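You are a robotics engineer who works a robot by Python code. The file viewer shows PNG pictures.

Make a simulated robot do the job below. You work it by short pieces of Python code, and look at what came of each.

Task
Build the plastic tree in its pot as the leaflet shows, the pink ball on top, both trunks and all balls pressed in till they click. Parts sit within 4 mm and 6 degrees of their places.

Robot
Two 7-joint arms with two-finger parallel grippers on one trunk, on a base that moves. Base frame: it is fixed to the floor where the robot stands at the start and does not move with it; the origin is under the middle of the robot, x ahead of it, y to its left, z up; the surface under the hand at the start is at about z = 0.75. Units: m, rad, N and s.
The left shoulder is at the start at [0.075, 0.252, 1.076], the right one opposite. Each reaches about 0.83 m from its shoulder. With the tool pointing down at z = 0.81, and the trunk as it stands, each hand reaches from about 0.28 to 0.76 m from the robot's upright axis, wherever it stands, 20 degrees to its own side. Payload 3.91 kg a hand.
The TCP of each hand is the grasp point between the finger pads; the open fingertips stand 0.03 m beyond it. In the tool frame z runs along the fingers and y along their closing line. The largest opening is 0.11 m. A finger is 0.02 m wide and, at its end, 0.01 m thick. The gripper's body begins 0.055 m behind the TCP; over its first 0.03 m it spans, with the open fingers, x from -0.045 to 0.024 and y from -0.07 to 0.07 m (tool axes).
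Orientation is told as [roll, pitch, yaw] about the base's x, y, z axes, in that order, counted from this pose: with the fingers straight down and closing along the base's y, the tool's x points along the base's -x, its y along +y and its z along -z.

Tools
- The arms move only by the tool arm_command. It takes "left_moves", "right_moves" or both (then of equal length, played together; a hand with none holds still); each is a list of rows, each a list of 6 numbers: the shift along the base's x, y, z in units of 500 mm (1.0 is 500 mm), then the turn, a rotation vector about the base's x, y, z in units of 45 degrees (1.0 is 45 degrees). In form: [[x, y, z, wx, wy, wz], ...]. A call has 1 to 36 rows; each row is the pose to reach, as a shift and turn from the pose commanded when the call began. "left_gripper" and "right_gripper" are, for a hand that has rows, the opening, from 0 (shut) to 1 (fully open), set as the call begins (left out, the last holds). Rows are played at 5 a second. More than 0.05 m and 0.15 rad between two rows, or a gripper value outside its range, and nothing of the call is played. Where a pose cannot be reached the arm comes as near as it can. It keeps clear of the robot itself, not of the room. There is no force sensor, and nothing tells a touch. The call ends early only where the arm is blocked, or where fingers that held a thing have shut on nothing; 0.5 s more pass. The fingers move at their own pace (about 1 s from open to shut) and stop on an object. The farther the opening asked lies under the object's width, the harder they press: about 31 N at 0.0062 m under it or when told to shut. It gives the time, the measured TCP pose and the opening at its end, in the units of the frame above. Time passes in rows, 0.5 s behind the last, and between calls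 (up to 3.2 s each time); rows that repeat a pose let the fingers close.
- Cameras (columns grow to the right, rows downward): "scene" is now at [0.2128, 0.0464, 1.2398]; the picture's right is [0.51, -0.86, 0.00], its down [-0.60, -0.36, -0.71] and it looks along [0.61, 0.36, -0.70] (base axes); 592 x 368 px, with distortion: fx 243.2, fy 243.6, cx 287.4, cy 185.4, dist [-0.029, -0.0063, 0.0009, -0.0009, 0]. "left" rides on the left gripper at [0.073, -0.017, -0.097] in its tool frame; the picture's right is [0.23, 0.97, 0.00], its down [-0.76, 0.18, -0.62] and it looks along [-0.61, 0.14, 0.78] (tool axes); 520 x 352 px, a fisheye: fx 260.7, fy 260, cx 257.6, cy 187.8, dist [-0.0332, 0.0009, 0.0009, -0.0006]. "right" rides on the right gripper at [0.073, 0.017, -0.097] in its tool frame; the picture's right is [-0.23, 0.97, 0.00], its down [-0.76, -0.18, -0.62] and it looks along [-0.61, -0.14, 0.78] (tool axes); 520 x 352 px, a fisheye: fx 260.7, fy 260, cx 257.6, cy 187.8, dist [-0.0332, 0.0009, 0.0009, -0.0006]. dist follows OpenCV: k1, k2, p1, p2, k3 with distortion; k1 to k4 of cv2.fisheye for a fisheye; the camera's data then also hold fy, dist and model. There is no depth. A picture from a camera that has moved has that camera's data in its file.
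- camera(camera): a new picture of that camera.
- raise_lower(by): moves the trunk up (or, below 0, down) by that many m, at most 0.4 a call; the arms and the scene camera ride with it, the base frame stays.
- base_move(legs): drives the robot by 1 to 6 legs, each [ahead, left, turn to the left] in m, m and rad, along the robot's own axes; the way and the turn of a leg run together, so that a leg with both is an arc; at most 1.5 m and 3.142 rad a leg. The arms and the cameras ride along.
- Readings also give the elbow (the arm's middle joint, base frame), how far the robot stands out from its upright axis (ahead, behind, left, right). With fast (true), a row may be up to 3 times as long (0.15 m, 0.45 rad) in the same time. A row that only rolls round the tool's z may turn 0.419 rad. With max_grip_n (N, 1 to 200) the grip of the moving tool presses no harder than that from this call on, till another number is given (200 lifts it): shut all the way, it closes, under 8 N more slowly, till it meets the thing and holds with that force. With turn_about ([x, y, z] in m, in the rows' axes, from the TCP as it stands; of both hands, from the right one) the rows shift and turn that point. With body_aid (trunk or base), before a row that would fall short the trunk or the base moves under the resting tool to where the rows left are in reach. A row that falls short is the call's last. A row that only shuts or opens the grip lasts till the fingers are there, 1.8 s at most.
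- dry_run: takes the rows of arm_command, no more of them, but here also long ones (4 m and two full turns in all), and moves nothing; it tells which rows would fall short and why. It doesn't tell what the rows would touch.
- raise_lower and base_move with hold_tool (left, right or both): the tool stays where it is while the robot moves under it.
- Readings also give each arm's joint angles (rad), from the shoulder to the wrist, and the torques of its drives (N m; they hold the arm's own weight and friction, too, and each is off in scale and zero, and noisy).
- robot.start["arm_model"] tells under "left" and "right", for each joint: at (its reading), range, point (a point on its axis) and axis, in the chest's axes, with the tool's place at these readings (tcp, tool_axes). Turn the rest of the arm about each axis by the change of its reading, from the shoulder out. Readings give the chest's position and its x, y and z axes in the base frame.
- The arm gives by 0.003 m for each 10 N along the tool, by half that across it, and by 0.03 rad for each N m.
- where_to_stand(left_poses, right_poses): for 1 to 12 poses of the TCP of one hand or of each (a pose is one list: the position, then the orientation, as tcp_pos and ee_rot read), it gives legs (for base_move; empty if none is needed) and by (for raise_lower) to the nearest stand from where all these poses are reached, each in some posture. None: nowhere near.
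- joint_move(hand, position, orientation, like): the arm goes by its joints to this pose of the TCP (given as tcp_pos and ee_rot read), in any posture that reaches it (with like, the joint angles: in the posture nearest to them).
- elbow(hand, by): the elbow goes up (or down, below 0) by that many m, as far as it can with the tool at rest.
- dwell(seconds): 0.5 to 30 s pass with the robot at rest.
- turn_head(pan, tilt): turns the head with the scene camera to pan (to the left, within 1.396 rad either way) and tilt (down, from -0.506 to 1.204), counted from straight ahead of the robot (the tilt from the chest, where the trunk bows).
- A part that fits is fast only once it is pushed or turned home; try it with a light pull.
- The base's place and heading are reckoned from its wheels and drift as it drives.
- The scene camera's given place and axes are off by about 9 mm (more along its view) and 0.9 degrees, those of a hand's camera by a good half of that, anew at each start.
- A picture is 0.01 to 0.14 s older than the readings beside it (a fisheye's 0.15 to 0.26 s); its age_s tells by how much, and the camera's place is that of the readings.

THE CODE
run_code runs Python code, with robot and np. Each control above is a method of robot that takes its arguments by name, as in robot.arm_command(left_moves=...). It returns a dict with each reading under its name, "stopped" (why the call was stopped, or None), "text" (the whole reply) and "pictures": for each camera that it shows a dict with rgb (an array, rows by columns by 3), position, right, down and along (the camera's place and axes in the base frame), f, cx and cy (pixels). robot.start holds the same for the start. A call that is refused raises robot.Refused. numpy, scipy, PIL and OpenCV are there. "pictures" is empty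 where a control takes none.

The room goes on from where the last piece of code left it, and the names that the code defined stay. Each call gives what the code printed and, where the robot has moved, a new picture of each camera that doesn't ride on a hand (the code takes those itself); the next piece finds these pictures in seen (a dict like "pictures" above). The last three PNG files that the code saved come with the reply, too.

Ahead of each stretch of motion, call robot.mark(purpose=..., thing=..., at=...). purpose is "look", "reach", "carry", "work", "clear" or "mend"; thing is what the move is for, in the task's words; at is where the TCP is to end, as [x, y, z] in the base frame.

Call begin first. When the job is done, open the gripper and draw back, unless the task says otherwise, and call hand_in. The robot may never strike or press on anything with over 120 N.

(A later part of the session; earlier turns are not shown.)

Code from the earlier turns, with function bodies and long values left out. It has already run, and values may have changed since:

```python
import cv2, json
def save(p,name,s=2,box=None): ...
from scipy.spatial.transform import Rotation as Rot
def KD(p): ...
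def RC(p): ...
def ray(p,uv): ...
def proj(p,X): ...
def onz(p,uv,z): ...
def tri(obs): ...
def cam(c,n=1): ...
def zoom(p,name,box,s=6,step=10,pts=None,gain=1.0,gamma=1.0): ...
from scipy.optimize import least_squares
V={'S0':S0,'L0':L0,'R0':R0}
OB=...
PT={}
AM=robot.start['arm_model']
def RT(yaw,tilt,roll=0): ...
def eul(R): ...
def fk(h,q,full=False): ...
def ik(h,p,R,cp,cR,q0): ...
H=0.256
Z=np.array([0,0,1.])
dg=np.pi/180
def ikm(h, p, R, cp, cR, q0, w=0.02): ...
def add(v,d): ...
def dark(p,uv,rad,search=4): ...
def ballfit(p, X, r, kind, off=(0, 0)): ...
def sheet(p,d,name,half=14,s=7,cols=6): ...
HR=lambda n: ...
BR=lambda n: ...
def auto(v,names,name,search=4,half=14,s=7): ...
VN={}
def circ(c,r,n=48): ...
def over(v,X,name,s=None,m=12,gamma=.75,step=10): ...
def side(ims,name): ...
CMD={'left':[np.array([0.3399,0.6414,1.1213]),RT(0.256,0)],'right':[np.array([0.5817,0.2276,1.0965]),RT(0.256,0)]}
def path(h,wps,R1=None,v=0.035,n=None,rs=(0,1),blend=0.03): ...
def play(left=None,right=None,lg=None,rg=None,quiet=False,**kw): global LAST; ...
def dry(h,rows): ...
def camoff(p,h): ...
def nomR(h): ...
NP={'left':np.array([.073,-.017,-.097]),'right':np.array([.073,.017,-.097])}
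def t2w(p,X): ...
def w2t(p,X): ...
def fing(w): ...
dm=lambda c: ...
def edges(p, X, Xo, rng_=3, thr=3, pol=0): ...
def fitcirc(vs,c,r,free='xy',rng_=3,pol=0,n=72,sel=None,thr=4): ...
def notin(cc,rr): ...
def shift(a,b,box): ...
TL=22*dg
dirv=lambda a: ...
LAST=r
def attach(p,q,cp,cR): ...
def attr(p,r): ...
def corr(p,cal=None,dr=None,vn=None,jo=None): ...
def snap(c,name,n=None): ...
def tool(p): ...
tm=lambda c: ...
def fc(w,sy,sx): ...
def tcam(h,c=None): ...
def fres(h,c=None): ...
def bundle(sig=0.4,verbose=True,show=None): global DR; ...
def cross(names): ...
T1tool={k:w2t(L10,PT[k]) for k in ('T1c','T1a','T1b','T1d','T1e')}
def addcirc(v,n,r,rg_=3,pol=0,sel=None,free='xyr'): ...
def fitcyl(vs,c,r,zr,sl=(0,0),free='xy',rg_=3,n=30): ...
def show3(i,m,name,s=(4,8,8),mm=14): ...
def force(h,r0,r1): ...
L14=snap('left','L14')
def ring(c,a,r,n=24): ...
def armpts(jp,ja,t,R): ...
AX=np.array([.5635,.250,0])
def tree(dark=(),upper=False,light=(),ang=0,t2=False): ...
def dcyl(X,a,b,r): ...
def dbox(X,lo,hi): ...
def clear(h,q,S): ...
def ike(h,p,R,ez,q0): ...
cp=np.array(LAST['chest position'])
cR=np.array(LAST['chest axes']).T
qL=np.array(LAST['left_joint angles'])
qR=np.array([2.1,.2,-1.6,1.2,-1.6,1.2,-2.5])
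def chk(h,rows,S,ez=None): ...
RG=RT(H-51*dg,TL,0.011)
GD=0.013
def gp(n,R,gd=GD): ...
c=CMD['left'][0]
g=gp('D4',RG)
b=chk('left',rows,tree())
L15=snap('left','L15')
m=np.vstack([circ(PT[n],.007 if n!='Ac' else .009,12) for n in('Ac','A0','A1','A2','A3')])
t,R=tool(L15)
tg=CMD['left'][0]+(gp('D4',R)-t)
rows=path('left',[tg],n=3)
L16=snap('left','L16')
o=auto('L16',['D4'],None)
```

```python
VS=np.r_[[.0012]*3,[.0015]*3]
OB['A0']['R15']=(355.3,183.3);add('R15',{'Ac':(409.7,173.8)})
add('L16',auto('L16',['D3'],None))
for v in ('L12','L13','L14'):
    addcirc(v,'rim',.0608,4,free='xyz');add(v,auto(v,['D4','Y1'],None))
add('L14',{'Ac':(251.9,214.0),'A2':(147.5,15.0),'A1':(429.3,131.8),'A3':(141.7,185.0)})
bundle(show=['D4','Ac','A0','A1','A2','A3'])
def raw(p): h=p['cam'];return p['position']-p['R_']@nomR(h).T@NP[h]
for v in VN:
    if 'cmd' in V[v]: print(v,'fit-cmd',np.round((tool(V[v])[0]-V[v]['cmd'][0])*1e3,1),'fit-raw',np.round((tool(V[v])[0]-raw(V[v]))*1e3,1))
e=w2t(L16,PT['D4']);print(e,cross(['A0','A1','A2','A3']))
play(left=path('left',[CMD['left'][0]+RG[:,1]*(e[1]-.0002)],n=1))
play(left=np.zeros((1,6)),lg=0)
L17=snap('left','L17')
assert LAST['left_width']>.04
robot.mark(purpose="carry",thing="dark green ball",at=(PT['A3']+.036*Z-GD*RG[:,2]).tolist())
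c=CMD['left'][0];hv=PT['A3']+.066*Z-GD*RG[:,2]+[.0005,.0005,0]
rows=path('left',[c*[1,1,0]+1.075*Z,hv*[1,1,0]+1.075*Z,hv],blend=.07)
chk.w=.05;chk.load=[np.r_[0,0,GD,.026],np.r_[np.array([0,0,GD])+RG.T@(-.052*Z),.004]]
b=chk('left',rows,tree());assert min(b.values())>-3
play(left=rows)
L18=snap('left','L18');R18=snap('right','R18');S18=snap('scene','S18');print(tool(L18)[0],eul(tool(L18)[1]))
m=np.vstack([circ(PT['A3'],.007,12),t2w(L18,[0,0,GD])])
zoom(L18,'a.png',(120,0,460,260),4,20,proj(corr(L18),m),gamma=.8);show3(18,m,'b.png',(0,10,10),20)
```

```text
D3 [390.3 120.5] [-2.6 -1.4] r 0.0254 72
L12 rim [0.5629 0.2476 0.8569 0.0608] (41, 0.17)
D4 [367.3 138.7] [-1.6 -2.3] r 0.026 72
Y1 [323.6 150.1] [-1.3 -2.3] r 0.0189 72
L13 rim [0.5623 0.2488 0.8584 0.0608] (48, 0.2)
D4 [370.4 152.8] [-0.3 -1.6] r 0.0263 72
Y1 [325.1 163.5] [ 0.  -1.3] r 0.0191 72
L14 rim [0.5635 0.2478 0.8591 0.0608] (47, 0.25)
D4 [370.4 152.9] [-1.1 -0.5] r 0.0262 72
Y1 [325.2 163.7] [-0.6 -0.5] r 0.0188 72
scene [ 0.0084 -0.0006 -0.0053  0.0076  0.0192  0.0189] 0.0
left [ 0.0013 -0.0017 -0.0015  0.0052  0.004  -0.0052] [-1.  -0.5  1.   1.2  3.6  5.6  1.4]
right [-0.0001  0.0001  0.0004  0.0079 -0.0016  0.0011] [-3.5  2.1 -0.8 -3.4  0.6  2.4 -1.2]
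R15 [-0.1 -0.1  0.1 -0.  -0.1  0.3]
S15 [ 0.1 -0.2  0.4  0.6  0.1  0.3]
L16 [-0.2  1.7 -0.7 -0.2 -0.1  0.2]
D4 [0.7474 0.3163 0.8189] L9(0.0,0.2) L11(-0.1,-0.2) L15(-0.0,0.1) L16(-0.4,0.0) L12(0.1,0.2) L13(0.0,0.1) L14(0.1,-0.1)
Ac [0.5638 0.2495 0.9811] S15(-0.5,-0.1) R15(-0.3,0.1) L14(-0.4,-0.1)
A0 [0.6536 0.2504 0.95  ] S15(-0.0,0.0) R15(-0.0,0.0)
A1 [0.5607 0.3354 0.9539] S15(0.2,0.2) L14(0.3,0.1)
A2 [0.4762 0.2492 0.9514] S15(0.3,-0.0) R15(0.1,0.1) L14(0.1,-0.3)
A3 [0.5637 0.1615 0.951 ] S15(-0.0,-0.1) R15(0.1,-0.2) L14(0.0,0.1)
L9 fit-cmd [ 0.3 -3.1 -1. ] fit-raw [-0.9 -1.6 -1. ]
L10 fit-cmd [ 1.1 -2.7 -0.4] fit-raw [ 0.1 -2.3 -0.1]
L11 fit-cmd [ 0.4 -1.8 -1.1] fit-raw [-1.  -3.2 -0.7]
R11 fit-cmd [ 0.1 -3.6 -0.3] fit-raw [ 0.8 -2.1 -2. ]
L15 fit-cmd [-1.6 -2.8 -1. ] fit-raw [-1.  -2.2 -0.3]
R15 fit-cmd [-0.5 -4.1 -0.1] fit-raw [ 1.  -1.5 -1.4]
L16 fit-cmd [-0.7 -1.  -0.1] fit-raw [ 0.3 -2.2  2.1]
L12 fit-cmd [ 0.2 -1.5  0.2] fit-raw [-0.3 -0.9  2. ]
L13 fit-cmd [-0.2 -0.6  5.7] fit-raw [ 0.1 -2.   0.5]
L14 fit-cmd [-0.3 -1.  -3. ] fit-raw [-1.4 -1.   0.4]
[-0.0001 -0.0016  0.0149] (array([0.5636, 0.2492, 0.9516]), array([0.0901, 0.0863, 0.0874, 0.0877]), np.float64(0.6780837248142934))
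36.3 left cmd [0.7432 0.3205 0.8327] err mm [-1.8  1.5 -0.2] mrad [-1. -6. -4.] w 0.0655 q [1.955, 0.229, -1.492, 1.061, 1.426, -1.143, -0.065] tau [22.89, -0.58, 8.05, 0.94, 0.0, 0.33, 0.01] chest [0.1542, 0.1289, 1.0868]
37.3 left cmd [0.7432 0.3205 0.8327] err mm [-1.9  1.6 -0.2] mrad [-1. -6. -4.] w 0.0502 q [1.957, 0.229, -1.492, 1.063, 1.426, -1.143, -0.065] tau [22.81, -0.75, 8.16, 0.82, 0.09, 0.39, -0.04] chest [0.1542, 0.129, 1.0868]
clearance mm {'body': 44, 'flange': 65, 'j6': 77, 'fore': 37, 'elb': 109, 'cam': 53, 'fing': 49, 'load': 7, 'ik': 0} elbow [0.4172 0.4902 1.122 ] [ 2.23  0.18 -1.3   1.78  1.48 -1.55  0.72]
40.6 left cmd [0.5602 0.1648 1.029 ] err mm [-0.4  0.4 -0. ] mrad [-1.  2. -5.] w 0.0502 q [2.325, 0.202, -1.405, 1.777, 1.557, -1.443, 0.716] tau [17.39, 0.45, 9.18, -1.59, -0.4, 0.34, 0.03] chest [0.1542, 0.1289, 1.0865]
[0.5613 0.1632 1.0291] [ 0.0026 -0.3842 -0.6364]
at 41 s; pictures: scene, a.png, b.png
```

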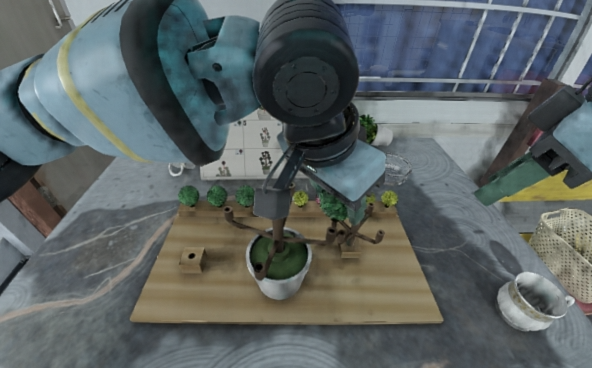

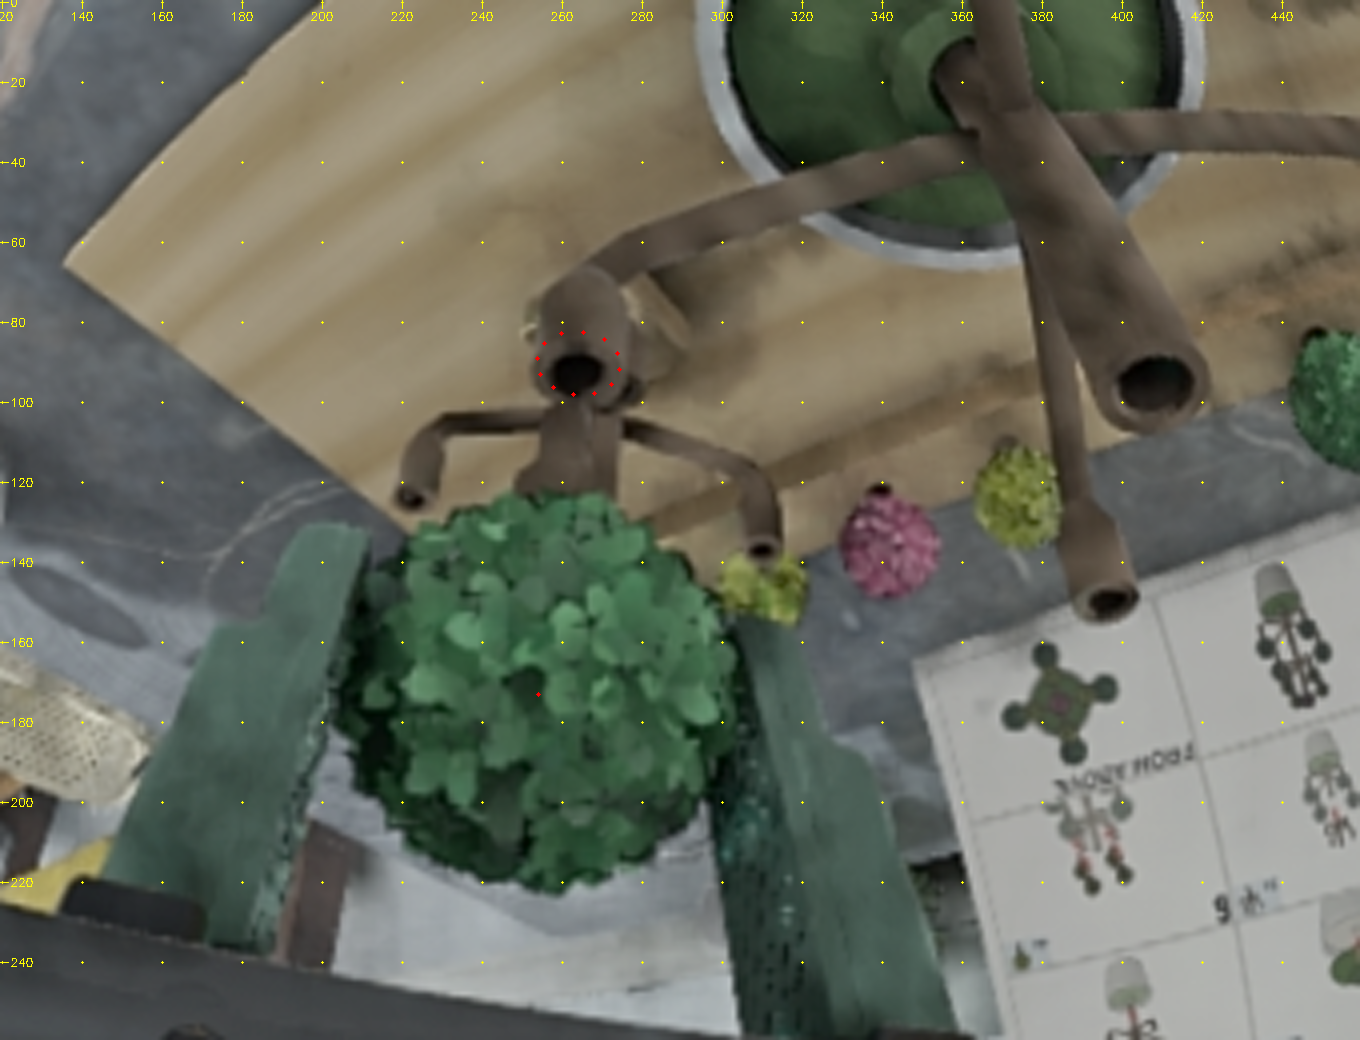

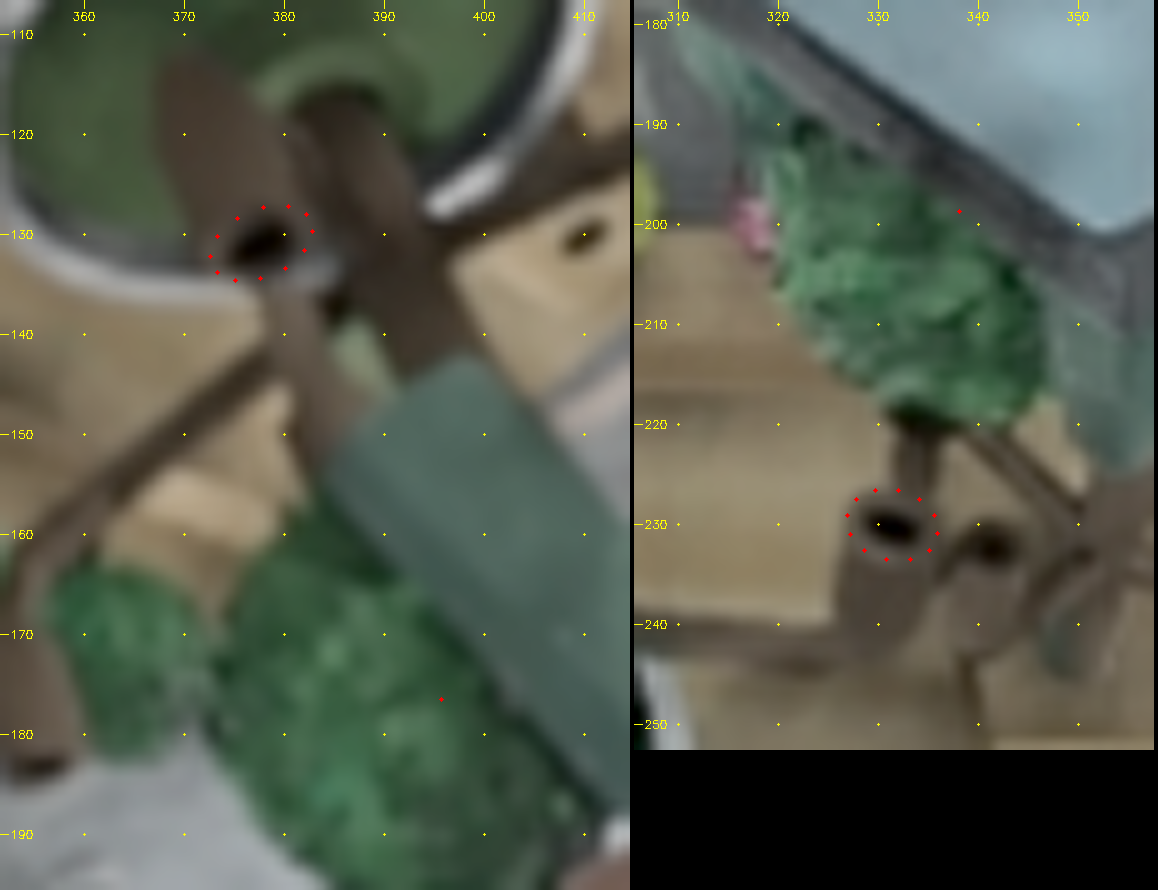

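```python
add('L18',auto('L18',['A3','Ac','A0','PK','T2a'],None));addcirc('L18','rim',.0608,3)
add('S18',auto('S18',['A3','A2','A1','D1','D2','T2a'],None,2));add('R18',auto('R18',['A3','A2','T2a','T2d','Y4','PK'],None,2))
bundle(show=['A3','Ac','A0'])
bc=t2w(L18,[0,0,.0145]);c_=ballfit(L18,bc,.0255,'D');q=corr(L18);bb=q['position']+ray(q,c_)*.0256/np.sin(ballfit.a);print(bc,bb,w2t(L18,bb),bc-PT['A3'])
def pegm(bc,sh=.035,tip=.057): return np.vstack([circ(bc-sh*Z,.007,16),circ(bc-(sh+.01)*Z,.0035,8),circ(bc-tip*Z,.0035,8)])
m=np.vstack([circ(PT['A3'],.0075,16),pegm(bc)])
side([over(v,m,None,s_,10,.6) for v,s_ in(('L18',12),('R18',14),('S18',16))],'a.png')
side([zoom(p,None,(235,85,290,140),12,10,gamma=.6) for p in(L17,L18)],'b.png')
```

```text
A3 [263.5  93. ] [-0.6  2.5] r [0.0037 0.0046]
Ac [408.5  95.3] [0.3 1.9] r [0.0039 0.0056]
A0 [397.5 150.1] [0.6 1.6] r [0.003  0.0055]
PK [342.  136.4] [-0.1  1.1] r 0.0203 72
T2a [222.2 124.3] [-0.9  1. ] r [0.0029 0.0043]
L18 rim [0.5652 0.2491 0.8594 0.0613] (37, 0.15)
A3 [331.5 230.3] [0.1 0.4] r [0.0024 0.0043]
A2 [258.2 266.6] [-0.1  0.3] r [0.0038 0.0047]
A1 [226.7 209. ] [-0.2 -0.1] r [0.0028 0.0038]
D1 [188.3 195.8] [-0.   0.3] r 0.0248 72
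D2 [216.5 196. ] [-0.3  0.4] r 0.0254 72
T2a [380.4 232.1] [-0.4  0.1] r [0.0021 0.0033]
A3 [377.8 131. ] [0.1 0.1] r [0.0028 0.0041]
A2 [449.2 128.4] [ 0.1 -0.1] r [0.0016 0.004 ]
T2a [268.5  92.4] [0.1 0.2] r [0.0025 0.0035]
T2d [314.7 108.8] [-0.5 -0.1] r [0.0023 0.0047]
Y4 [181.9 124.4] [-0.2 -0.2] r 0.0194 72
PK [268.7 144.9] [ 0.4 -0. ] r 0.0197 72
scene [ 0.0083 -0.0007 -0.0055  0.0075  0.0194  0.0186] 0.0
left [ 0.0013 -0.0017 -0.0014  0.0053  0.004  -0.0055] [-0.9 -0.4  0.9  1.3  4.   5.7  1.6]
right [-0.      0.0001  0.0003  0.0078 -0.0018  0.0009] [-3.4  2.2 -0.8 -3.3  0.8  2.5 -1.2]
L18 [ 0.3 -1.2  0.3  0.5  0.4 -0.1]
R18 [ 0.1  0.  -0.  -0.1 -0.2  0.1]
S18 [ 0.1 -0.2 -0.2  0.4  0.3  0.1]
Ac [0.5637 0.2495 0.9812] S15(-0.5,-0.0) R15(-0.2,0.1) L14(-0.5,-0.3) L18(-0.0,0.2)
A0 [0.6539 0.2509 0.9498] S15(-0.2,0.0) R15(-0.0,0.1) L18(-0.2,-0.0)
A3 [0.5638 0.1613 0.9512] S15(0.1,-0.2) R15(0.0,-0.1) L14(-0.0,0.2) L18(-0.1,-0.4) S18(-0.2,-0.2) R18(-0.1,-0.0)
[0.5654 0.1603 1.0144] [0.5647 0.1613 1.0152] [0.0007 0.0004 0.0133] [ 0.0016 -0.001   0.0632]
at 41 s; pictures: a.png, b.png
```

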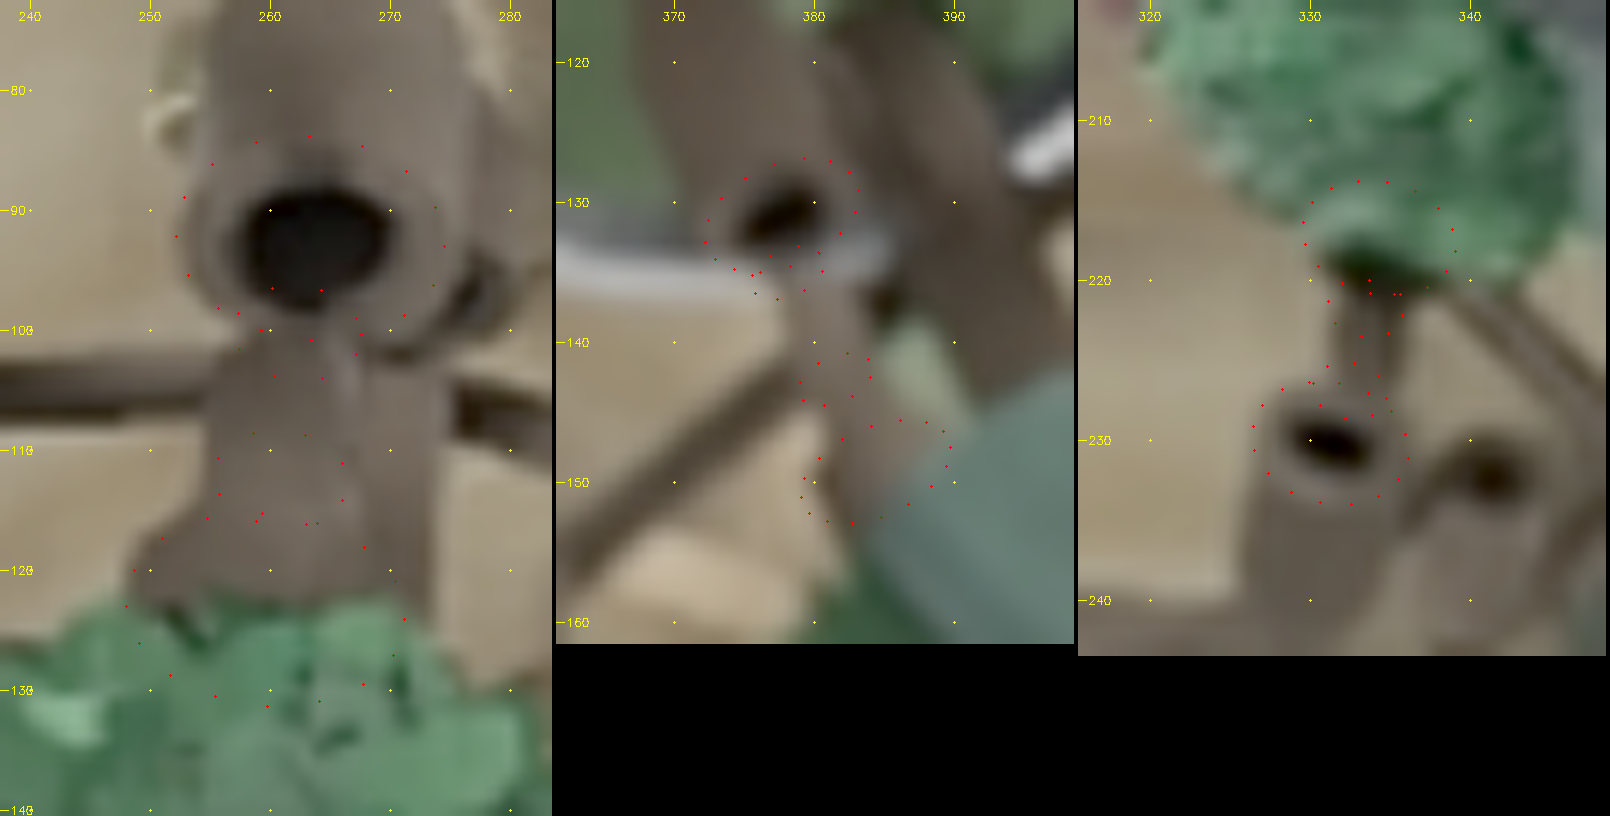

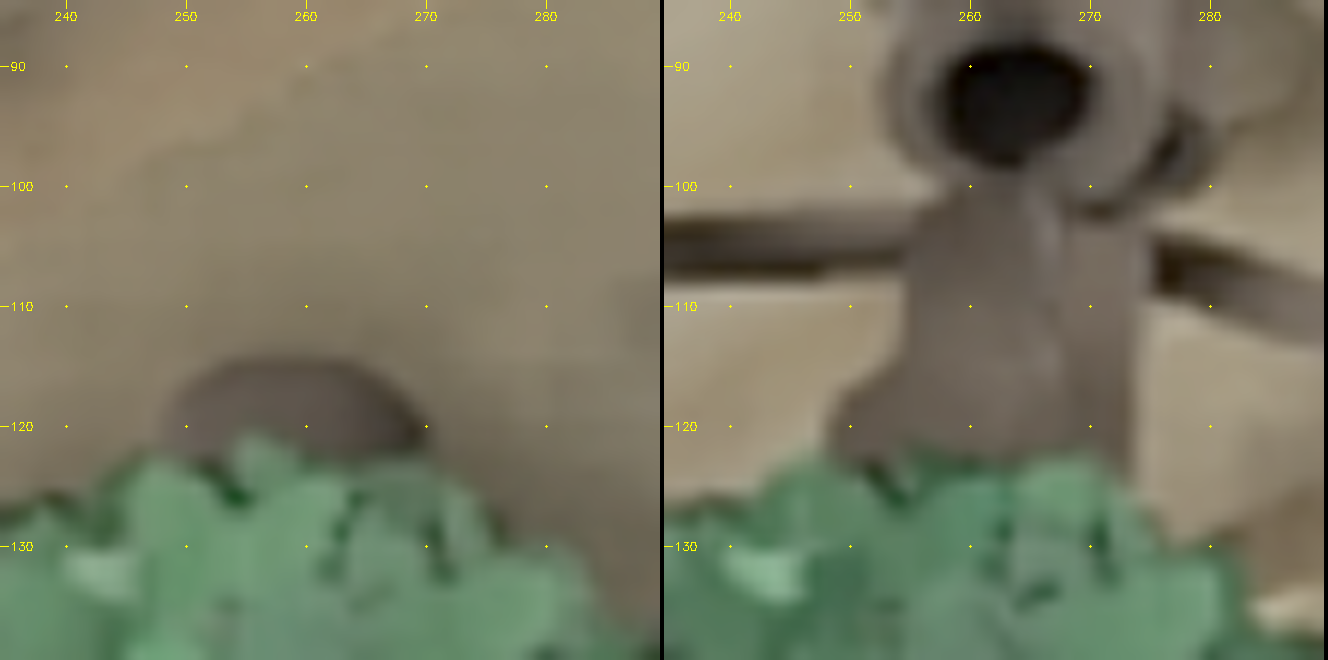

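```python
r0=LAST;c0=CMD['left'][0]+[-.0010,.0007,0]
r=play(left=path('left',[c0-.003*Z,c0-.015*Z],n=3));print(force('left',r0,r))
L19=snap('left','L19');R19=snap('right','R19');S19=snap('scene','S19')
m=np.vstack([circ(PT['A3'],.0075,16),pegm(PT['A3']+.0485*Z)])
side([zoom(L19,None,(230,70,295,140),10,10,gamma=.6)]+[over(v,m,None,s_,10,.6) for v,s_ in(('R19',14),('S19',16))],'a.png')
print(shift(L18,L19,(225,135,285,205)))
```

```text
42.0 left cmd [0.5592 0.1655 1.014 ] err mm [-0.7 -0.3  0.4] mrad [ 3.  1. -2.] w 0.0502 q [2.306, 0.206, -1.422, 1.798, 1.529, -1.431, 0.731] tau [17.91, -0.92, 9.39, -1.1, 0.07, 0.75, 0.09] chest [0.1544, 0.1293, 1.0865]
[ 1.8  2.4 -0.3]
(array([0.01, 0.  ], dtype=float32), 0.89)
at 42 s; pictures: scene, a.png
```

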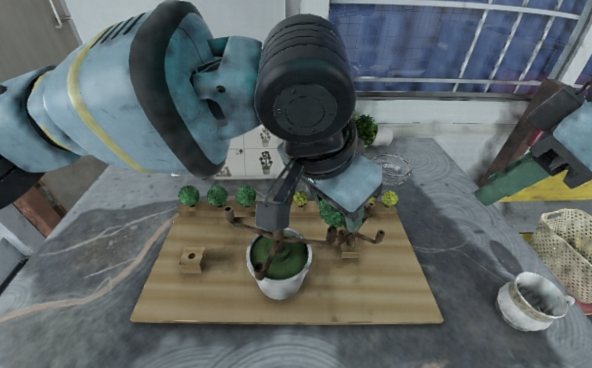

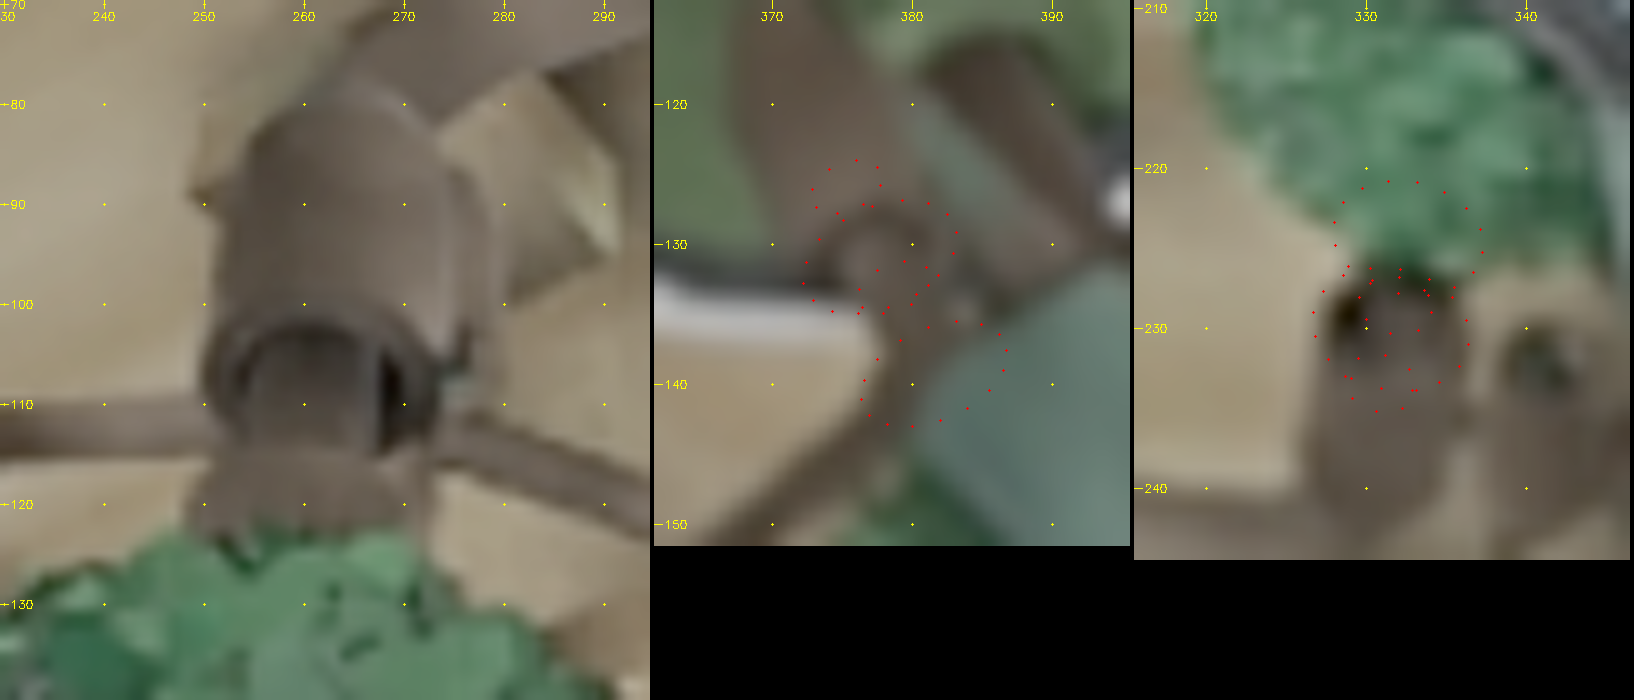

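```python
robot.mark(purpose="work",thing="dark green ball",at=(c0-.0285*Z).tolist())
r0=LAST
r=play(left=path('left',[c0-.0325*Z],n=5));print(force('left',r0,r))
L20=snap('left','L20');R20=snap('right','R20');S20=snap('scene','S20')
m=np.vstack([circ(PT['A3'],.0075,16)])
side([zoom(L20,None,(230,70,295,140),10,10,gamma=.6)]+[over(v,m,None,s_,14,.6) for v,s_ in(('R20',14),('S20',14))],'a.png')
print('ball',shift(L18,L20,(225,135,285,205)),'tree in S',shift(S18,S20,(220,203,245,230)),'bg',shift(S18,S20,(125,240,215,330)),'tree in R',shift(R18,R20,(425,108,458,136)),'bg',shift(R18,R20,(165,60,290,140)))
```

```text
43.3 left cmd [0.5592 0.1655 0.9965] err mm [ 0.3 -0.9  6.2] mrad [ 2. -8. -3.] w 0.0502 q [2.281, 0.208, -1.44, 1.817, 1.494, -1.414, 0.744] tau [14.29, -0.59, 6.27, -0.72, 0.58, 0.21, 0.13] chest [0.1538, 0.129, 1.0866]
[ 0.4 -0.8  8.2]
ball (array([-0.11,  0.37], dtype=float32), 0.78) tree in S (array([ 1.8 , -1.29], dtype=float32), 0.76) bg (array([0.04, 0.02], dtype=float32), 0.96) tree in R (array([-0.67,  0.45], dtype=float32), 0.99) bg (array([-0.11, -0.03], dtype=float32), 0.91)
at 43 s; pictures: scene, a.png
```

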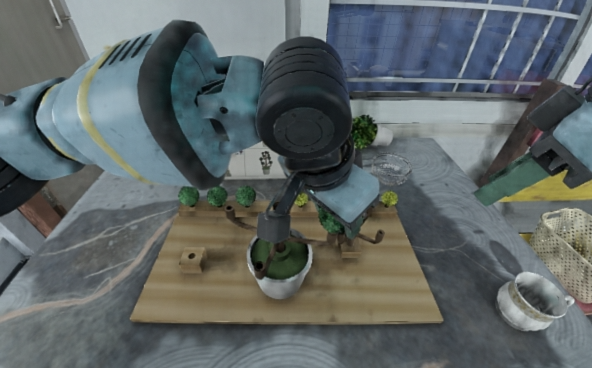

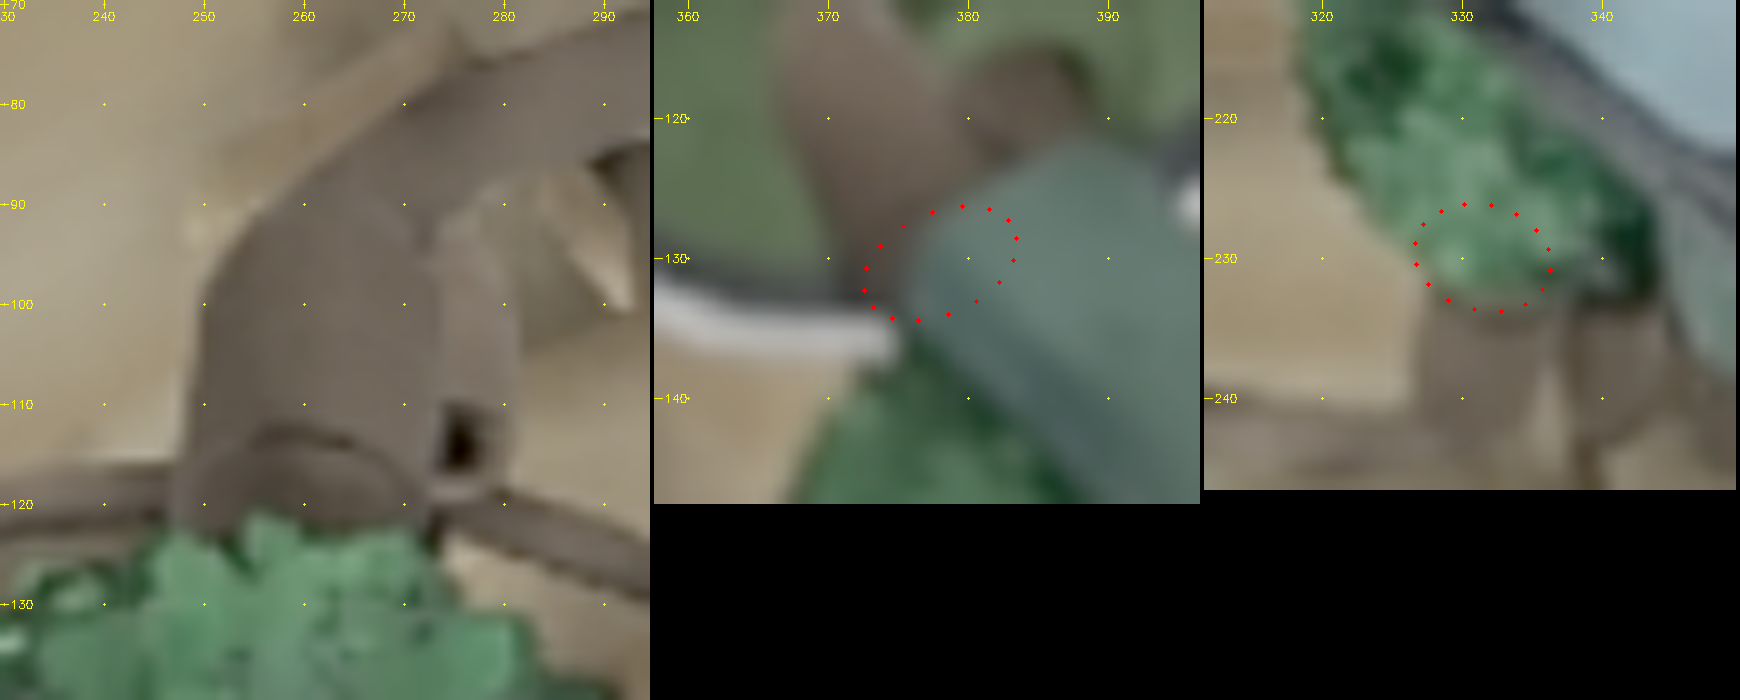

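```python
for v in ('S18','S20','R18','R20'):
    print(v,fitcirc([v],PT['rim'],.061,'xy',2));auto(v,['A1','A2'] if v[0]=='S' else ['A2'],None,3)
r=play(left=path('left',[c0-.0235*Z],n=2));print(force('left',r0,r))
L21=snap('left','L21');R21=snap('right','R21');S21=snap('scene','S21')
side([zoom(p,None,(230,70,295,140),9,10,gamma=.6) for p in (L17,L20,L21)],'a.png')
print('ball',shift(L18,L21,(225,135,285,205)),'tree in R',shift(R18,R21,(425,108,458,136)),'bg',shift(R18,R21,(165,60,290,140)))
for v in ('S21','R21'):
    print(v,fitcirc([v],PT['rim'],.061,'xy',2));auto(v,['A1','A2'] if v[0]=='S' else ['A2'],None,3)
side([zoom(p,None,(200,0,480,240),3,20,gamma=.7) for p in (L20,L21)],'b.png')
```

```text
S18 [0.5638 0.2491 0.8594 0.061 ]
A1 [226.7 209. ] [-0.  -0.2] r [0.0028 0.0038]
A2 [258.2 266.6] [-0.  0.] r [0.0038 0.0048]
S20 [0.5646 0.2482 0.8594 0.061 ]
A1 [228.6 207.4] [ 1.6 -1.5] r [0.003  0.0042]
A2 [258.7 265.4] [ 0.3 -0.8] r [0.0043 0.0044]
R18 [0.5636 0.2499 0.8594 0.061 ]
A2 [449.2 128.4] [ 0.  -0.1] r [0.0016 0.004 ]
R20 [0.5654 0.2498 0.8594 0.061 ]
A2 [448.2 128.9] [-1.3  1. ] r [0.0019 0.0054]
44.1 left cmd [0.5592 0.1655 1.0055] err mm [-0.  -1.  -4.4] mrad [-1.  3. -3.] w 0.0502 q [2.283, 0.208, -1.433, 1.81, 1.506, -1.419, 0.74] tau [20.11, -0.18, 12.84, -1.82, -0.48, 0.92, -0.13] chest [0.1531, 0.1285, 1.0862]
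[-0.4 -1.2 -8. ]
ball (array([ 0.06, -0.2 ], dtype=float32), 0.83) tree in R (array([-0.17,  0.56], dtype=float32), 0.99) bg (array([-0.08,  0.02], dtype=float32), 0.9)
S21 [0.5649 0.2467 0.8594 0.061 ]
A1 [228.5 208.2] [ 1.8 -0.8] r [0.0021 0.0041]
A2 [258.6 266.3] [ 0.3 -0.3] r [0.0038 0.0044]
R21 [0.5649 0.25   0.8594 0.061 ]
A2 [449.3 128.9] [0.  1.2] r [0.0019 0.0043]
at 44 s; pictures: scene, a.png, b.png
```

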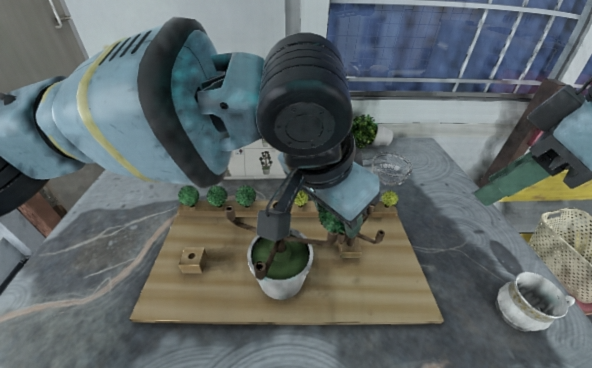

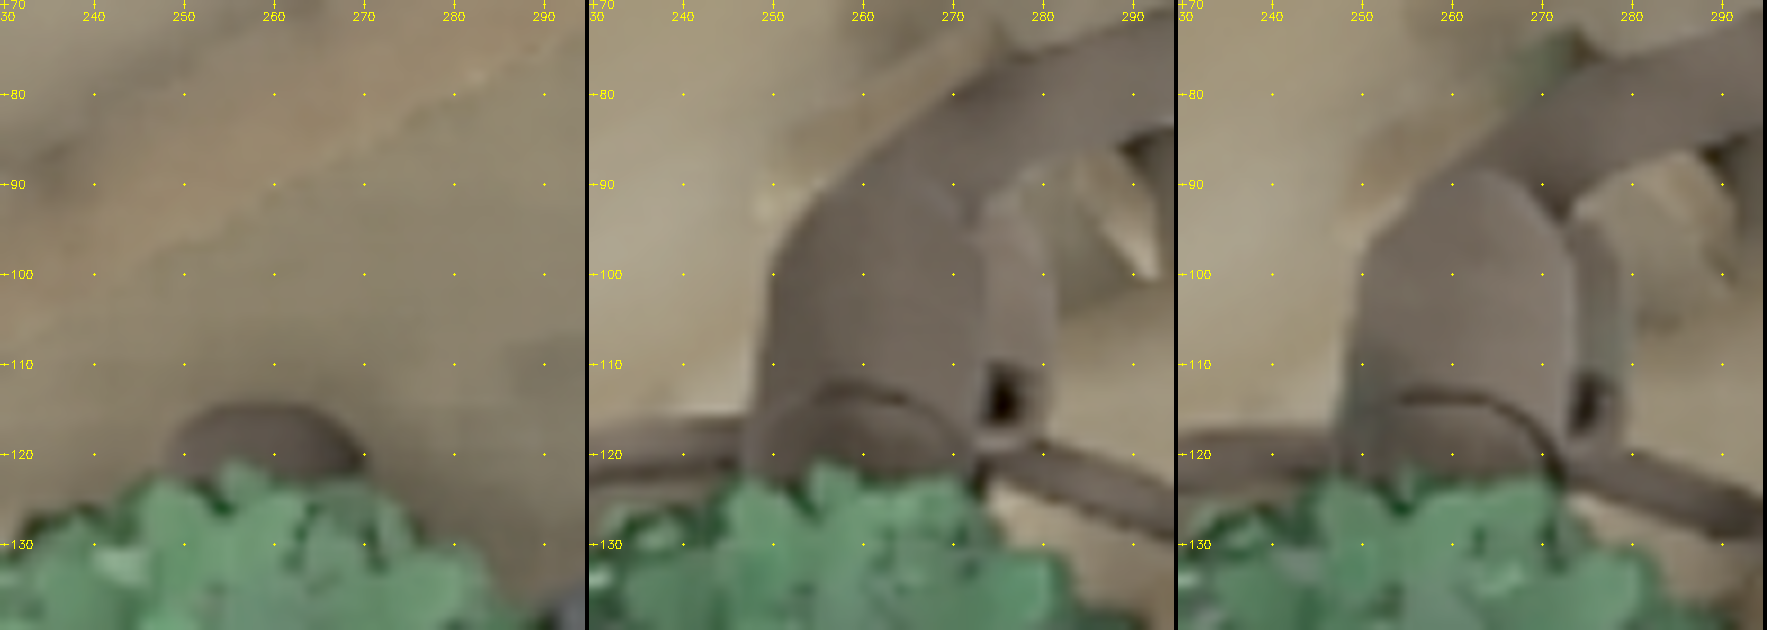

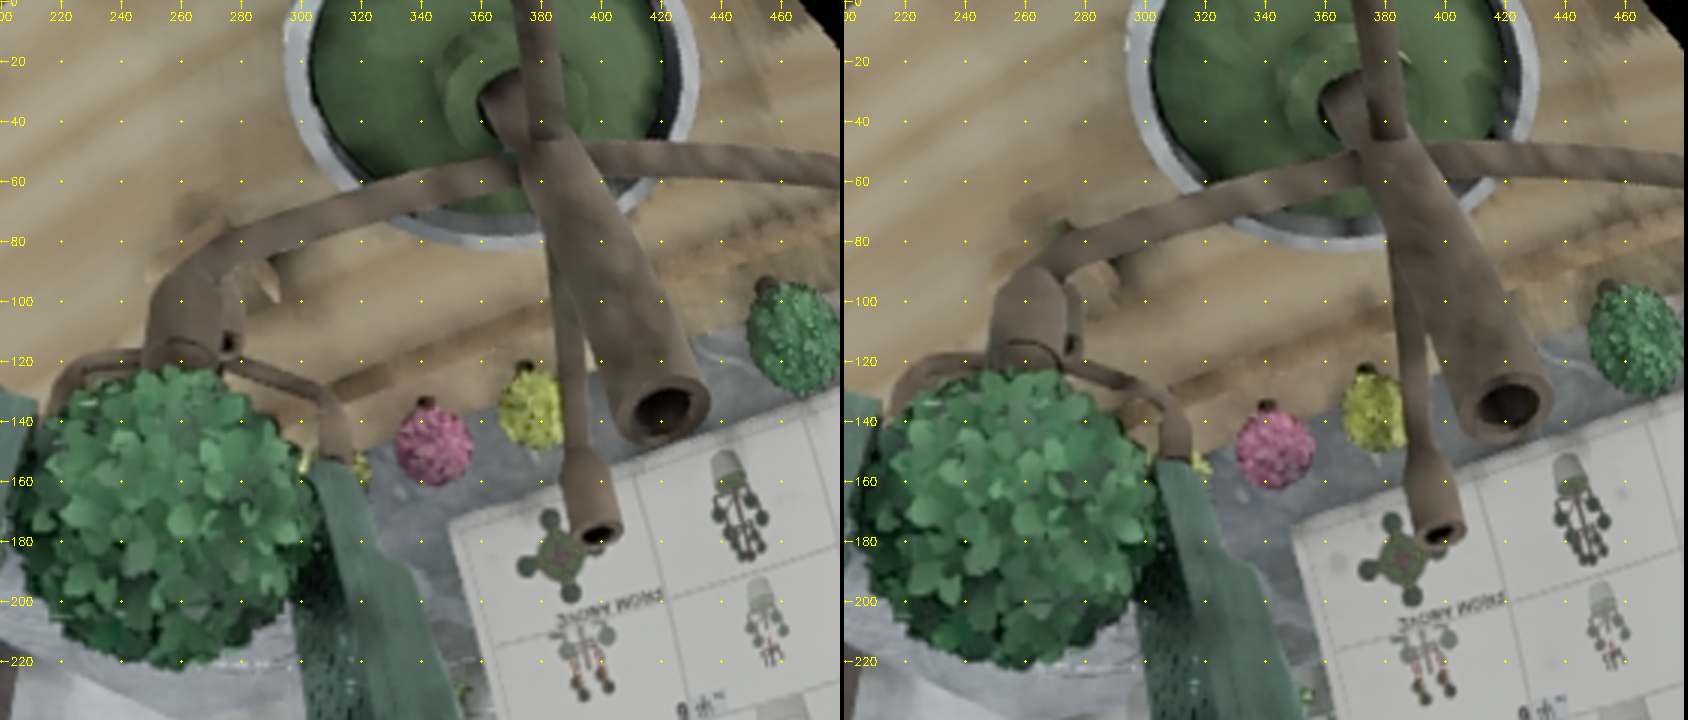

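```python
OFF={'left':np.array([.0004,-.0002,-.0007]),'right':np.array([-.0016,-.001,.0015])}
def snap(c,name,n=None,free=True):
    p=cam(c,n or (4 if c=='scene' else 10));p['cam']=c;p['name']=name;V[name]=p
    if c!='scene':
        attr(p,LAST);p['cmd']=[CMD[c][0].copy(),CMD[c][1].copy()];corr(p)
        if free:p['position']=p['position']+.6*(CMD[c][0]+OFF[c]-raw(p))
    return p
VS=np.r_[[.001]*3,[.0015]*3]
N=21
def snaps(cs='LRS',free=True):
    global N;N+=1
    return [snap({'L':'left','R':'right','S':'scene'}[k],k+str(N),free=free) for k in cs]
EP=0
def retire(names):
    # the tree may have moved: its old sightings go to points of their own
    global EP;EP+=1
    for n in names:
        if n in OB: OB['_%s_%d'%(n,EP)]=OB.pop(n)
TREE=['rim','disc2','Ac','A0','A1','A2','A3']
retire(TREE)
for n in TREE:PT[n]=PT[n]+[.001,-.0015,0]
def inhand(p,kind,r,gd):
    c_=ballfit(p,t2w(p,[0,0,gd]),r,kind);q=corr(p);bb=q['position']+ray(q,c_)*r/np.sin(ballfit.a);return w2t(p,bb),c_
def next_dark(n,dark,neutral,extra=(0,0,0)):
    c=CMD['left'][0].copy();c[2]=neutral
    robot.mark(purpose="clear",thing="dark green ball",at=(c+.06*Z).tolist())
    play(left=path('left',[c],n=1),lg=.066)
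    g=PT[n]+[-.0042,.0042,.0138]+np.array(extra)
    rows=path('left',[c+.085*Z,g*[1,1,0]+1.05*Z,g],blend=.07,v=.033)
    chk.w=.066;chk.load=None;b=chk('left',rows,tree(dark));assert min(v for k,v in b.items() if k not in('ik','fing'))>12 and b['fing']>1
    robot.mark(purpose="reach",thing="dark green ball",at=g.tolist())
    play(left=rows)
    L,R,S=snaps();e,c_=inhand(L,'D',.0256,.0145);print('ball in hand',e,c_)
    add(L['name'],{n:c_})
    zoom(L,'a.png',(120,0,460,260),3,20,np.vstack([ballfit.E,proj(corr(L),t2w(L,fing(.0655)))]),gamma=.8)
    return e
print(inhand(L16,'D',.0256,.0145),inhand(L17,'D',.0256,.0145))
e=next_dark('D3',(3,),1.0012)
def seetree(v,names,ref):
    o=auto(v,names+ref,'%s.png'%{'S':'b','R':'c','L':'a'}[v[0]],2 if v[0]!='L' else 4);add(v,o);addcirc(v,'rim',.061,1.8 if v[0]!='L' else 3)
seetree('S%d'%N,['Ac','A0','A1','A2'],['D1','T2a','Y4']);seetree('R%d'%N,['A2'],['T2a','T2d','Y4','PK'])
```

```text
(array([ 0.0007, -0.0016,  0.0138]), array([251.476 , 170.5301])) (array([0.001 , 0.0002, 0.0128]), array([254.9075, 171.8226]))
44.8 left cmd [0.5592 0.1655 1.0012] err mm [-0.1 -1.6 -0.3] mrad [-2.  2. -3.] w 0.0663 q [2.278, 0.204, -1.435, 1.808, 1.503, -1.417, 0.74] tau [17.63, 0.03, 9.21, -1.34, -0.25, 0.24, -0.03] chest [0.1518, 0.13, 1.0881]
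clearance mm {'body': 56, 'flange': 100, 'j6': 94, 'fore': 72, 'elb': 162, 'cam': 89, 'fing': 6, 'ik': 0} elbow [0.3818 0.5544 1.0122] [ 1.9   0.4  -1.38  1.18  1.39 -1.2  -0.14]
48.6 left cmd [0.7238 0.3918 0.8335] err mm [-0.2  0.  -0.4] mrad [-1.  3. -3.] w 0.0663 q [1.944, 0.401, -1.47, 1.169, 1.454, -1.159, -0.138] tau [22.6, -0.31, 8.59, 1.16, 0.04, 0.39, 0.05] chest [0.1519, 0.13, 1.0881]
ball in hand [0.0018 0.0008 0.0145] [256.4022 168.8452]
Ac [278.2 207.1] [1.  1.4] r [0.0037 0.005 ]
A0 [293.4 184.5] [2.7 0.5] r [0.0026 0.0038]
A1 [229.2 207.7] [ 1.3 -1. ] r [0.0039 0.0045]
A2 [259.9 267.3] [0.4 1.2] r [0.0035 0.0049]
D1 [189.2 195.9] [0.9 0.3] r 0.0262 44
T2a [380.8 231.9] [ 0.  -0.1] r [0.0026 0.004 ]
Y4 [389.2 198.1] [-0.1  0. ] r 0.0202 72
S22 rim [0.5647 0.2455 0.8594 0.0608] (51, 0.17)
A2 [447.4 128.2] [-0.7  0.5] r [0.003  0.0042]
T2a [268.7  92.3] [1.2 0.4] r [0.0022 0.0029]
T2d [314.7 108.8] [0.4 0.2] r [0.002  0.0043]
Y4 [182.1 124.5] [ 0.8 -0.1] r 0.0198 72
PK [268.4 144.8] [ 0.6 -0.2] r 0.0198 72
R22 rim [0.5645 0.2479 0.8594 0.0613] (52, 0.18)
at 49 s; pictures: scene, a.png, b.png, c.png
```

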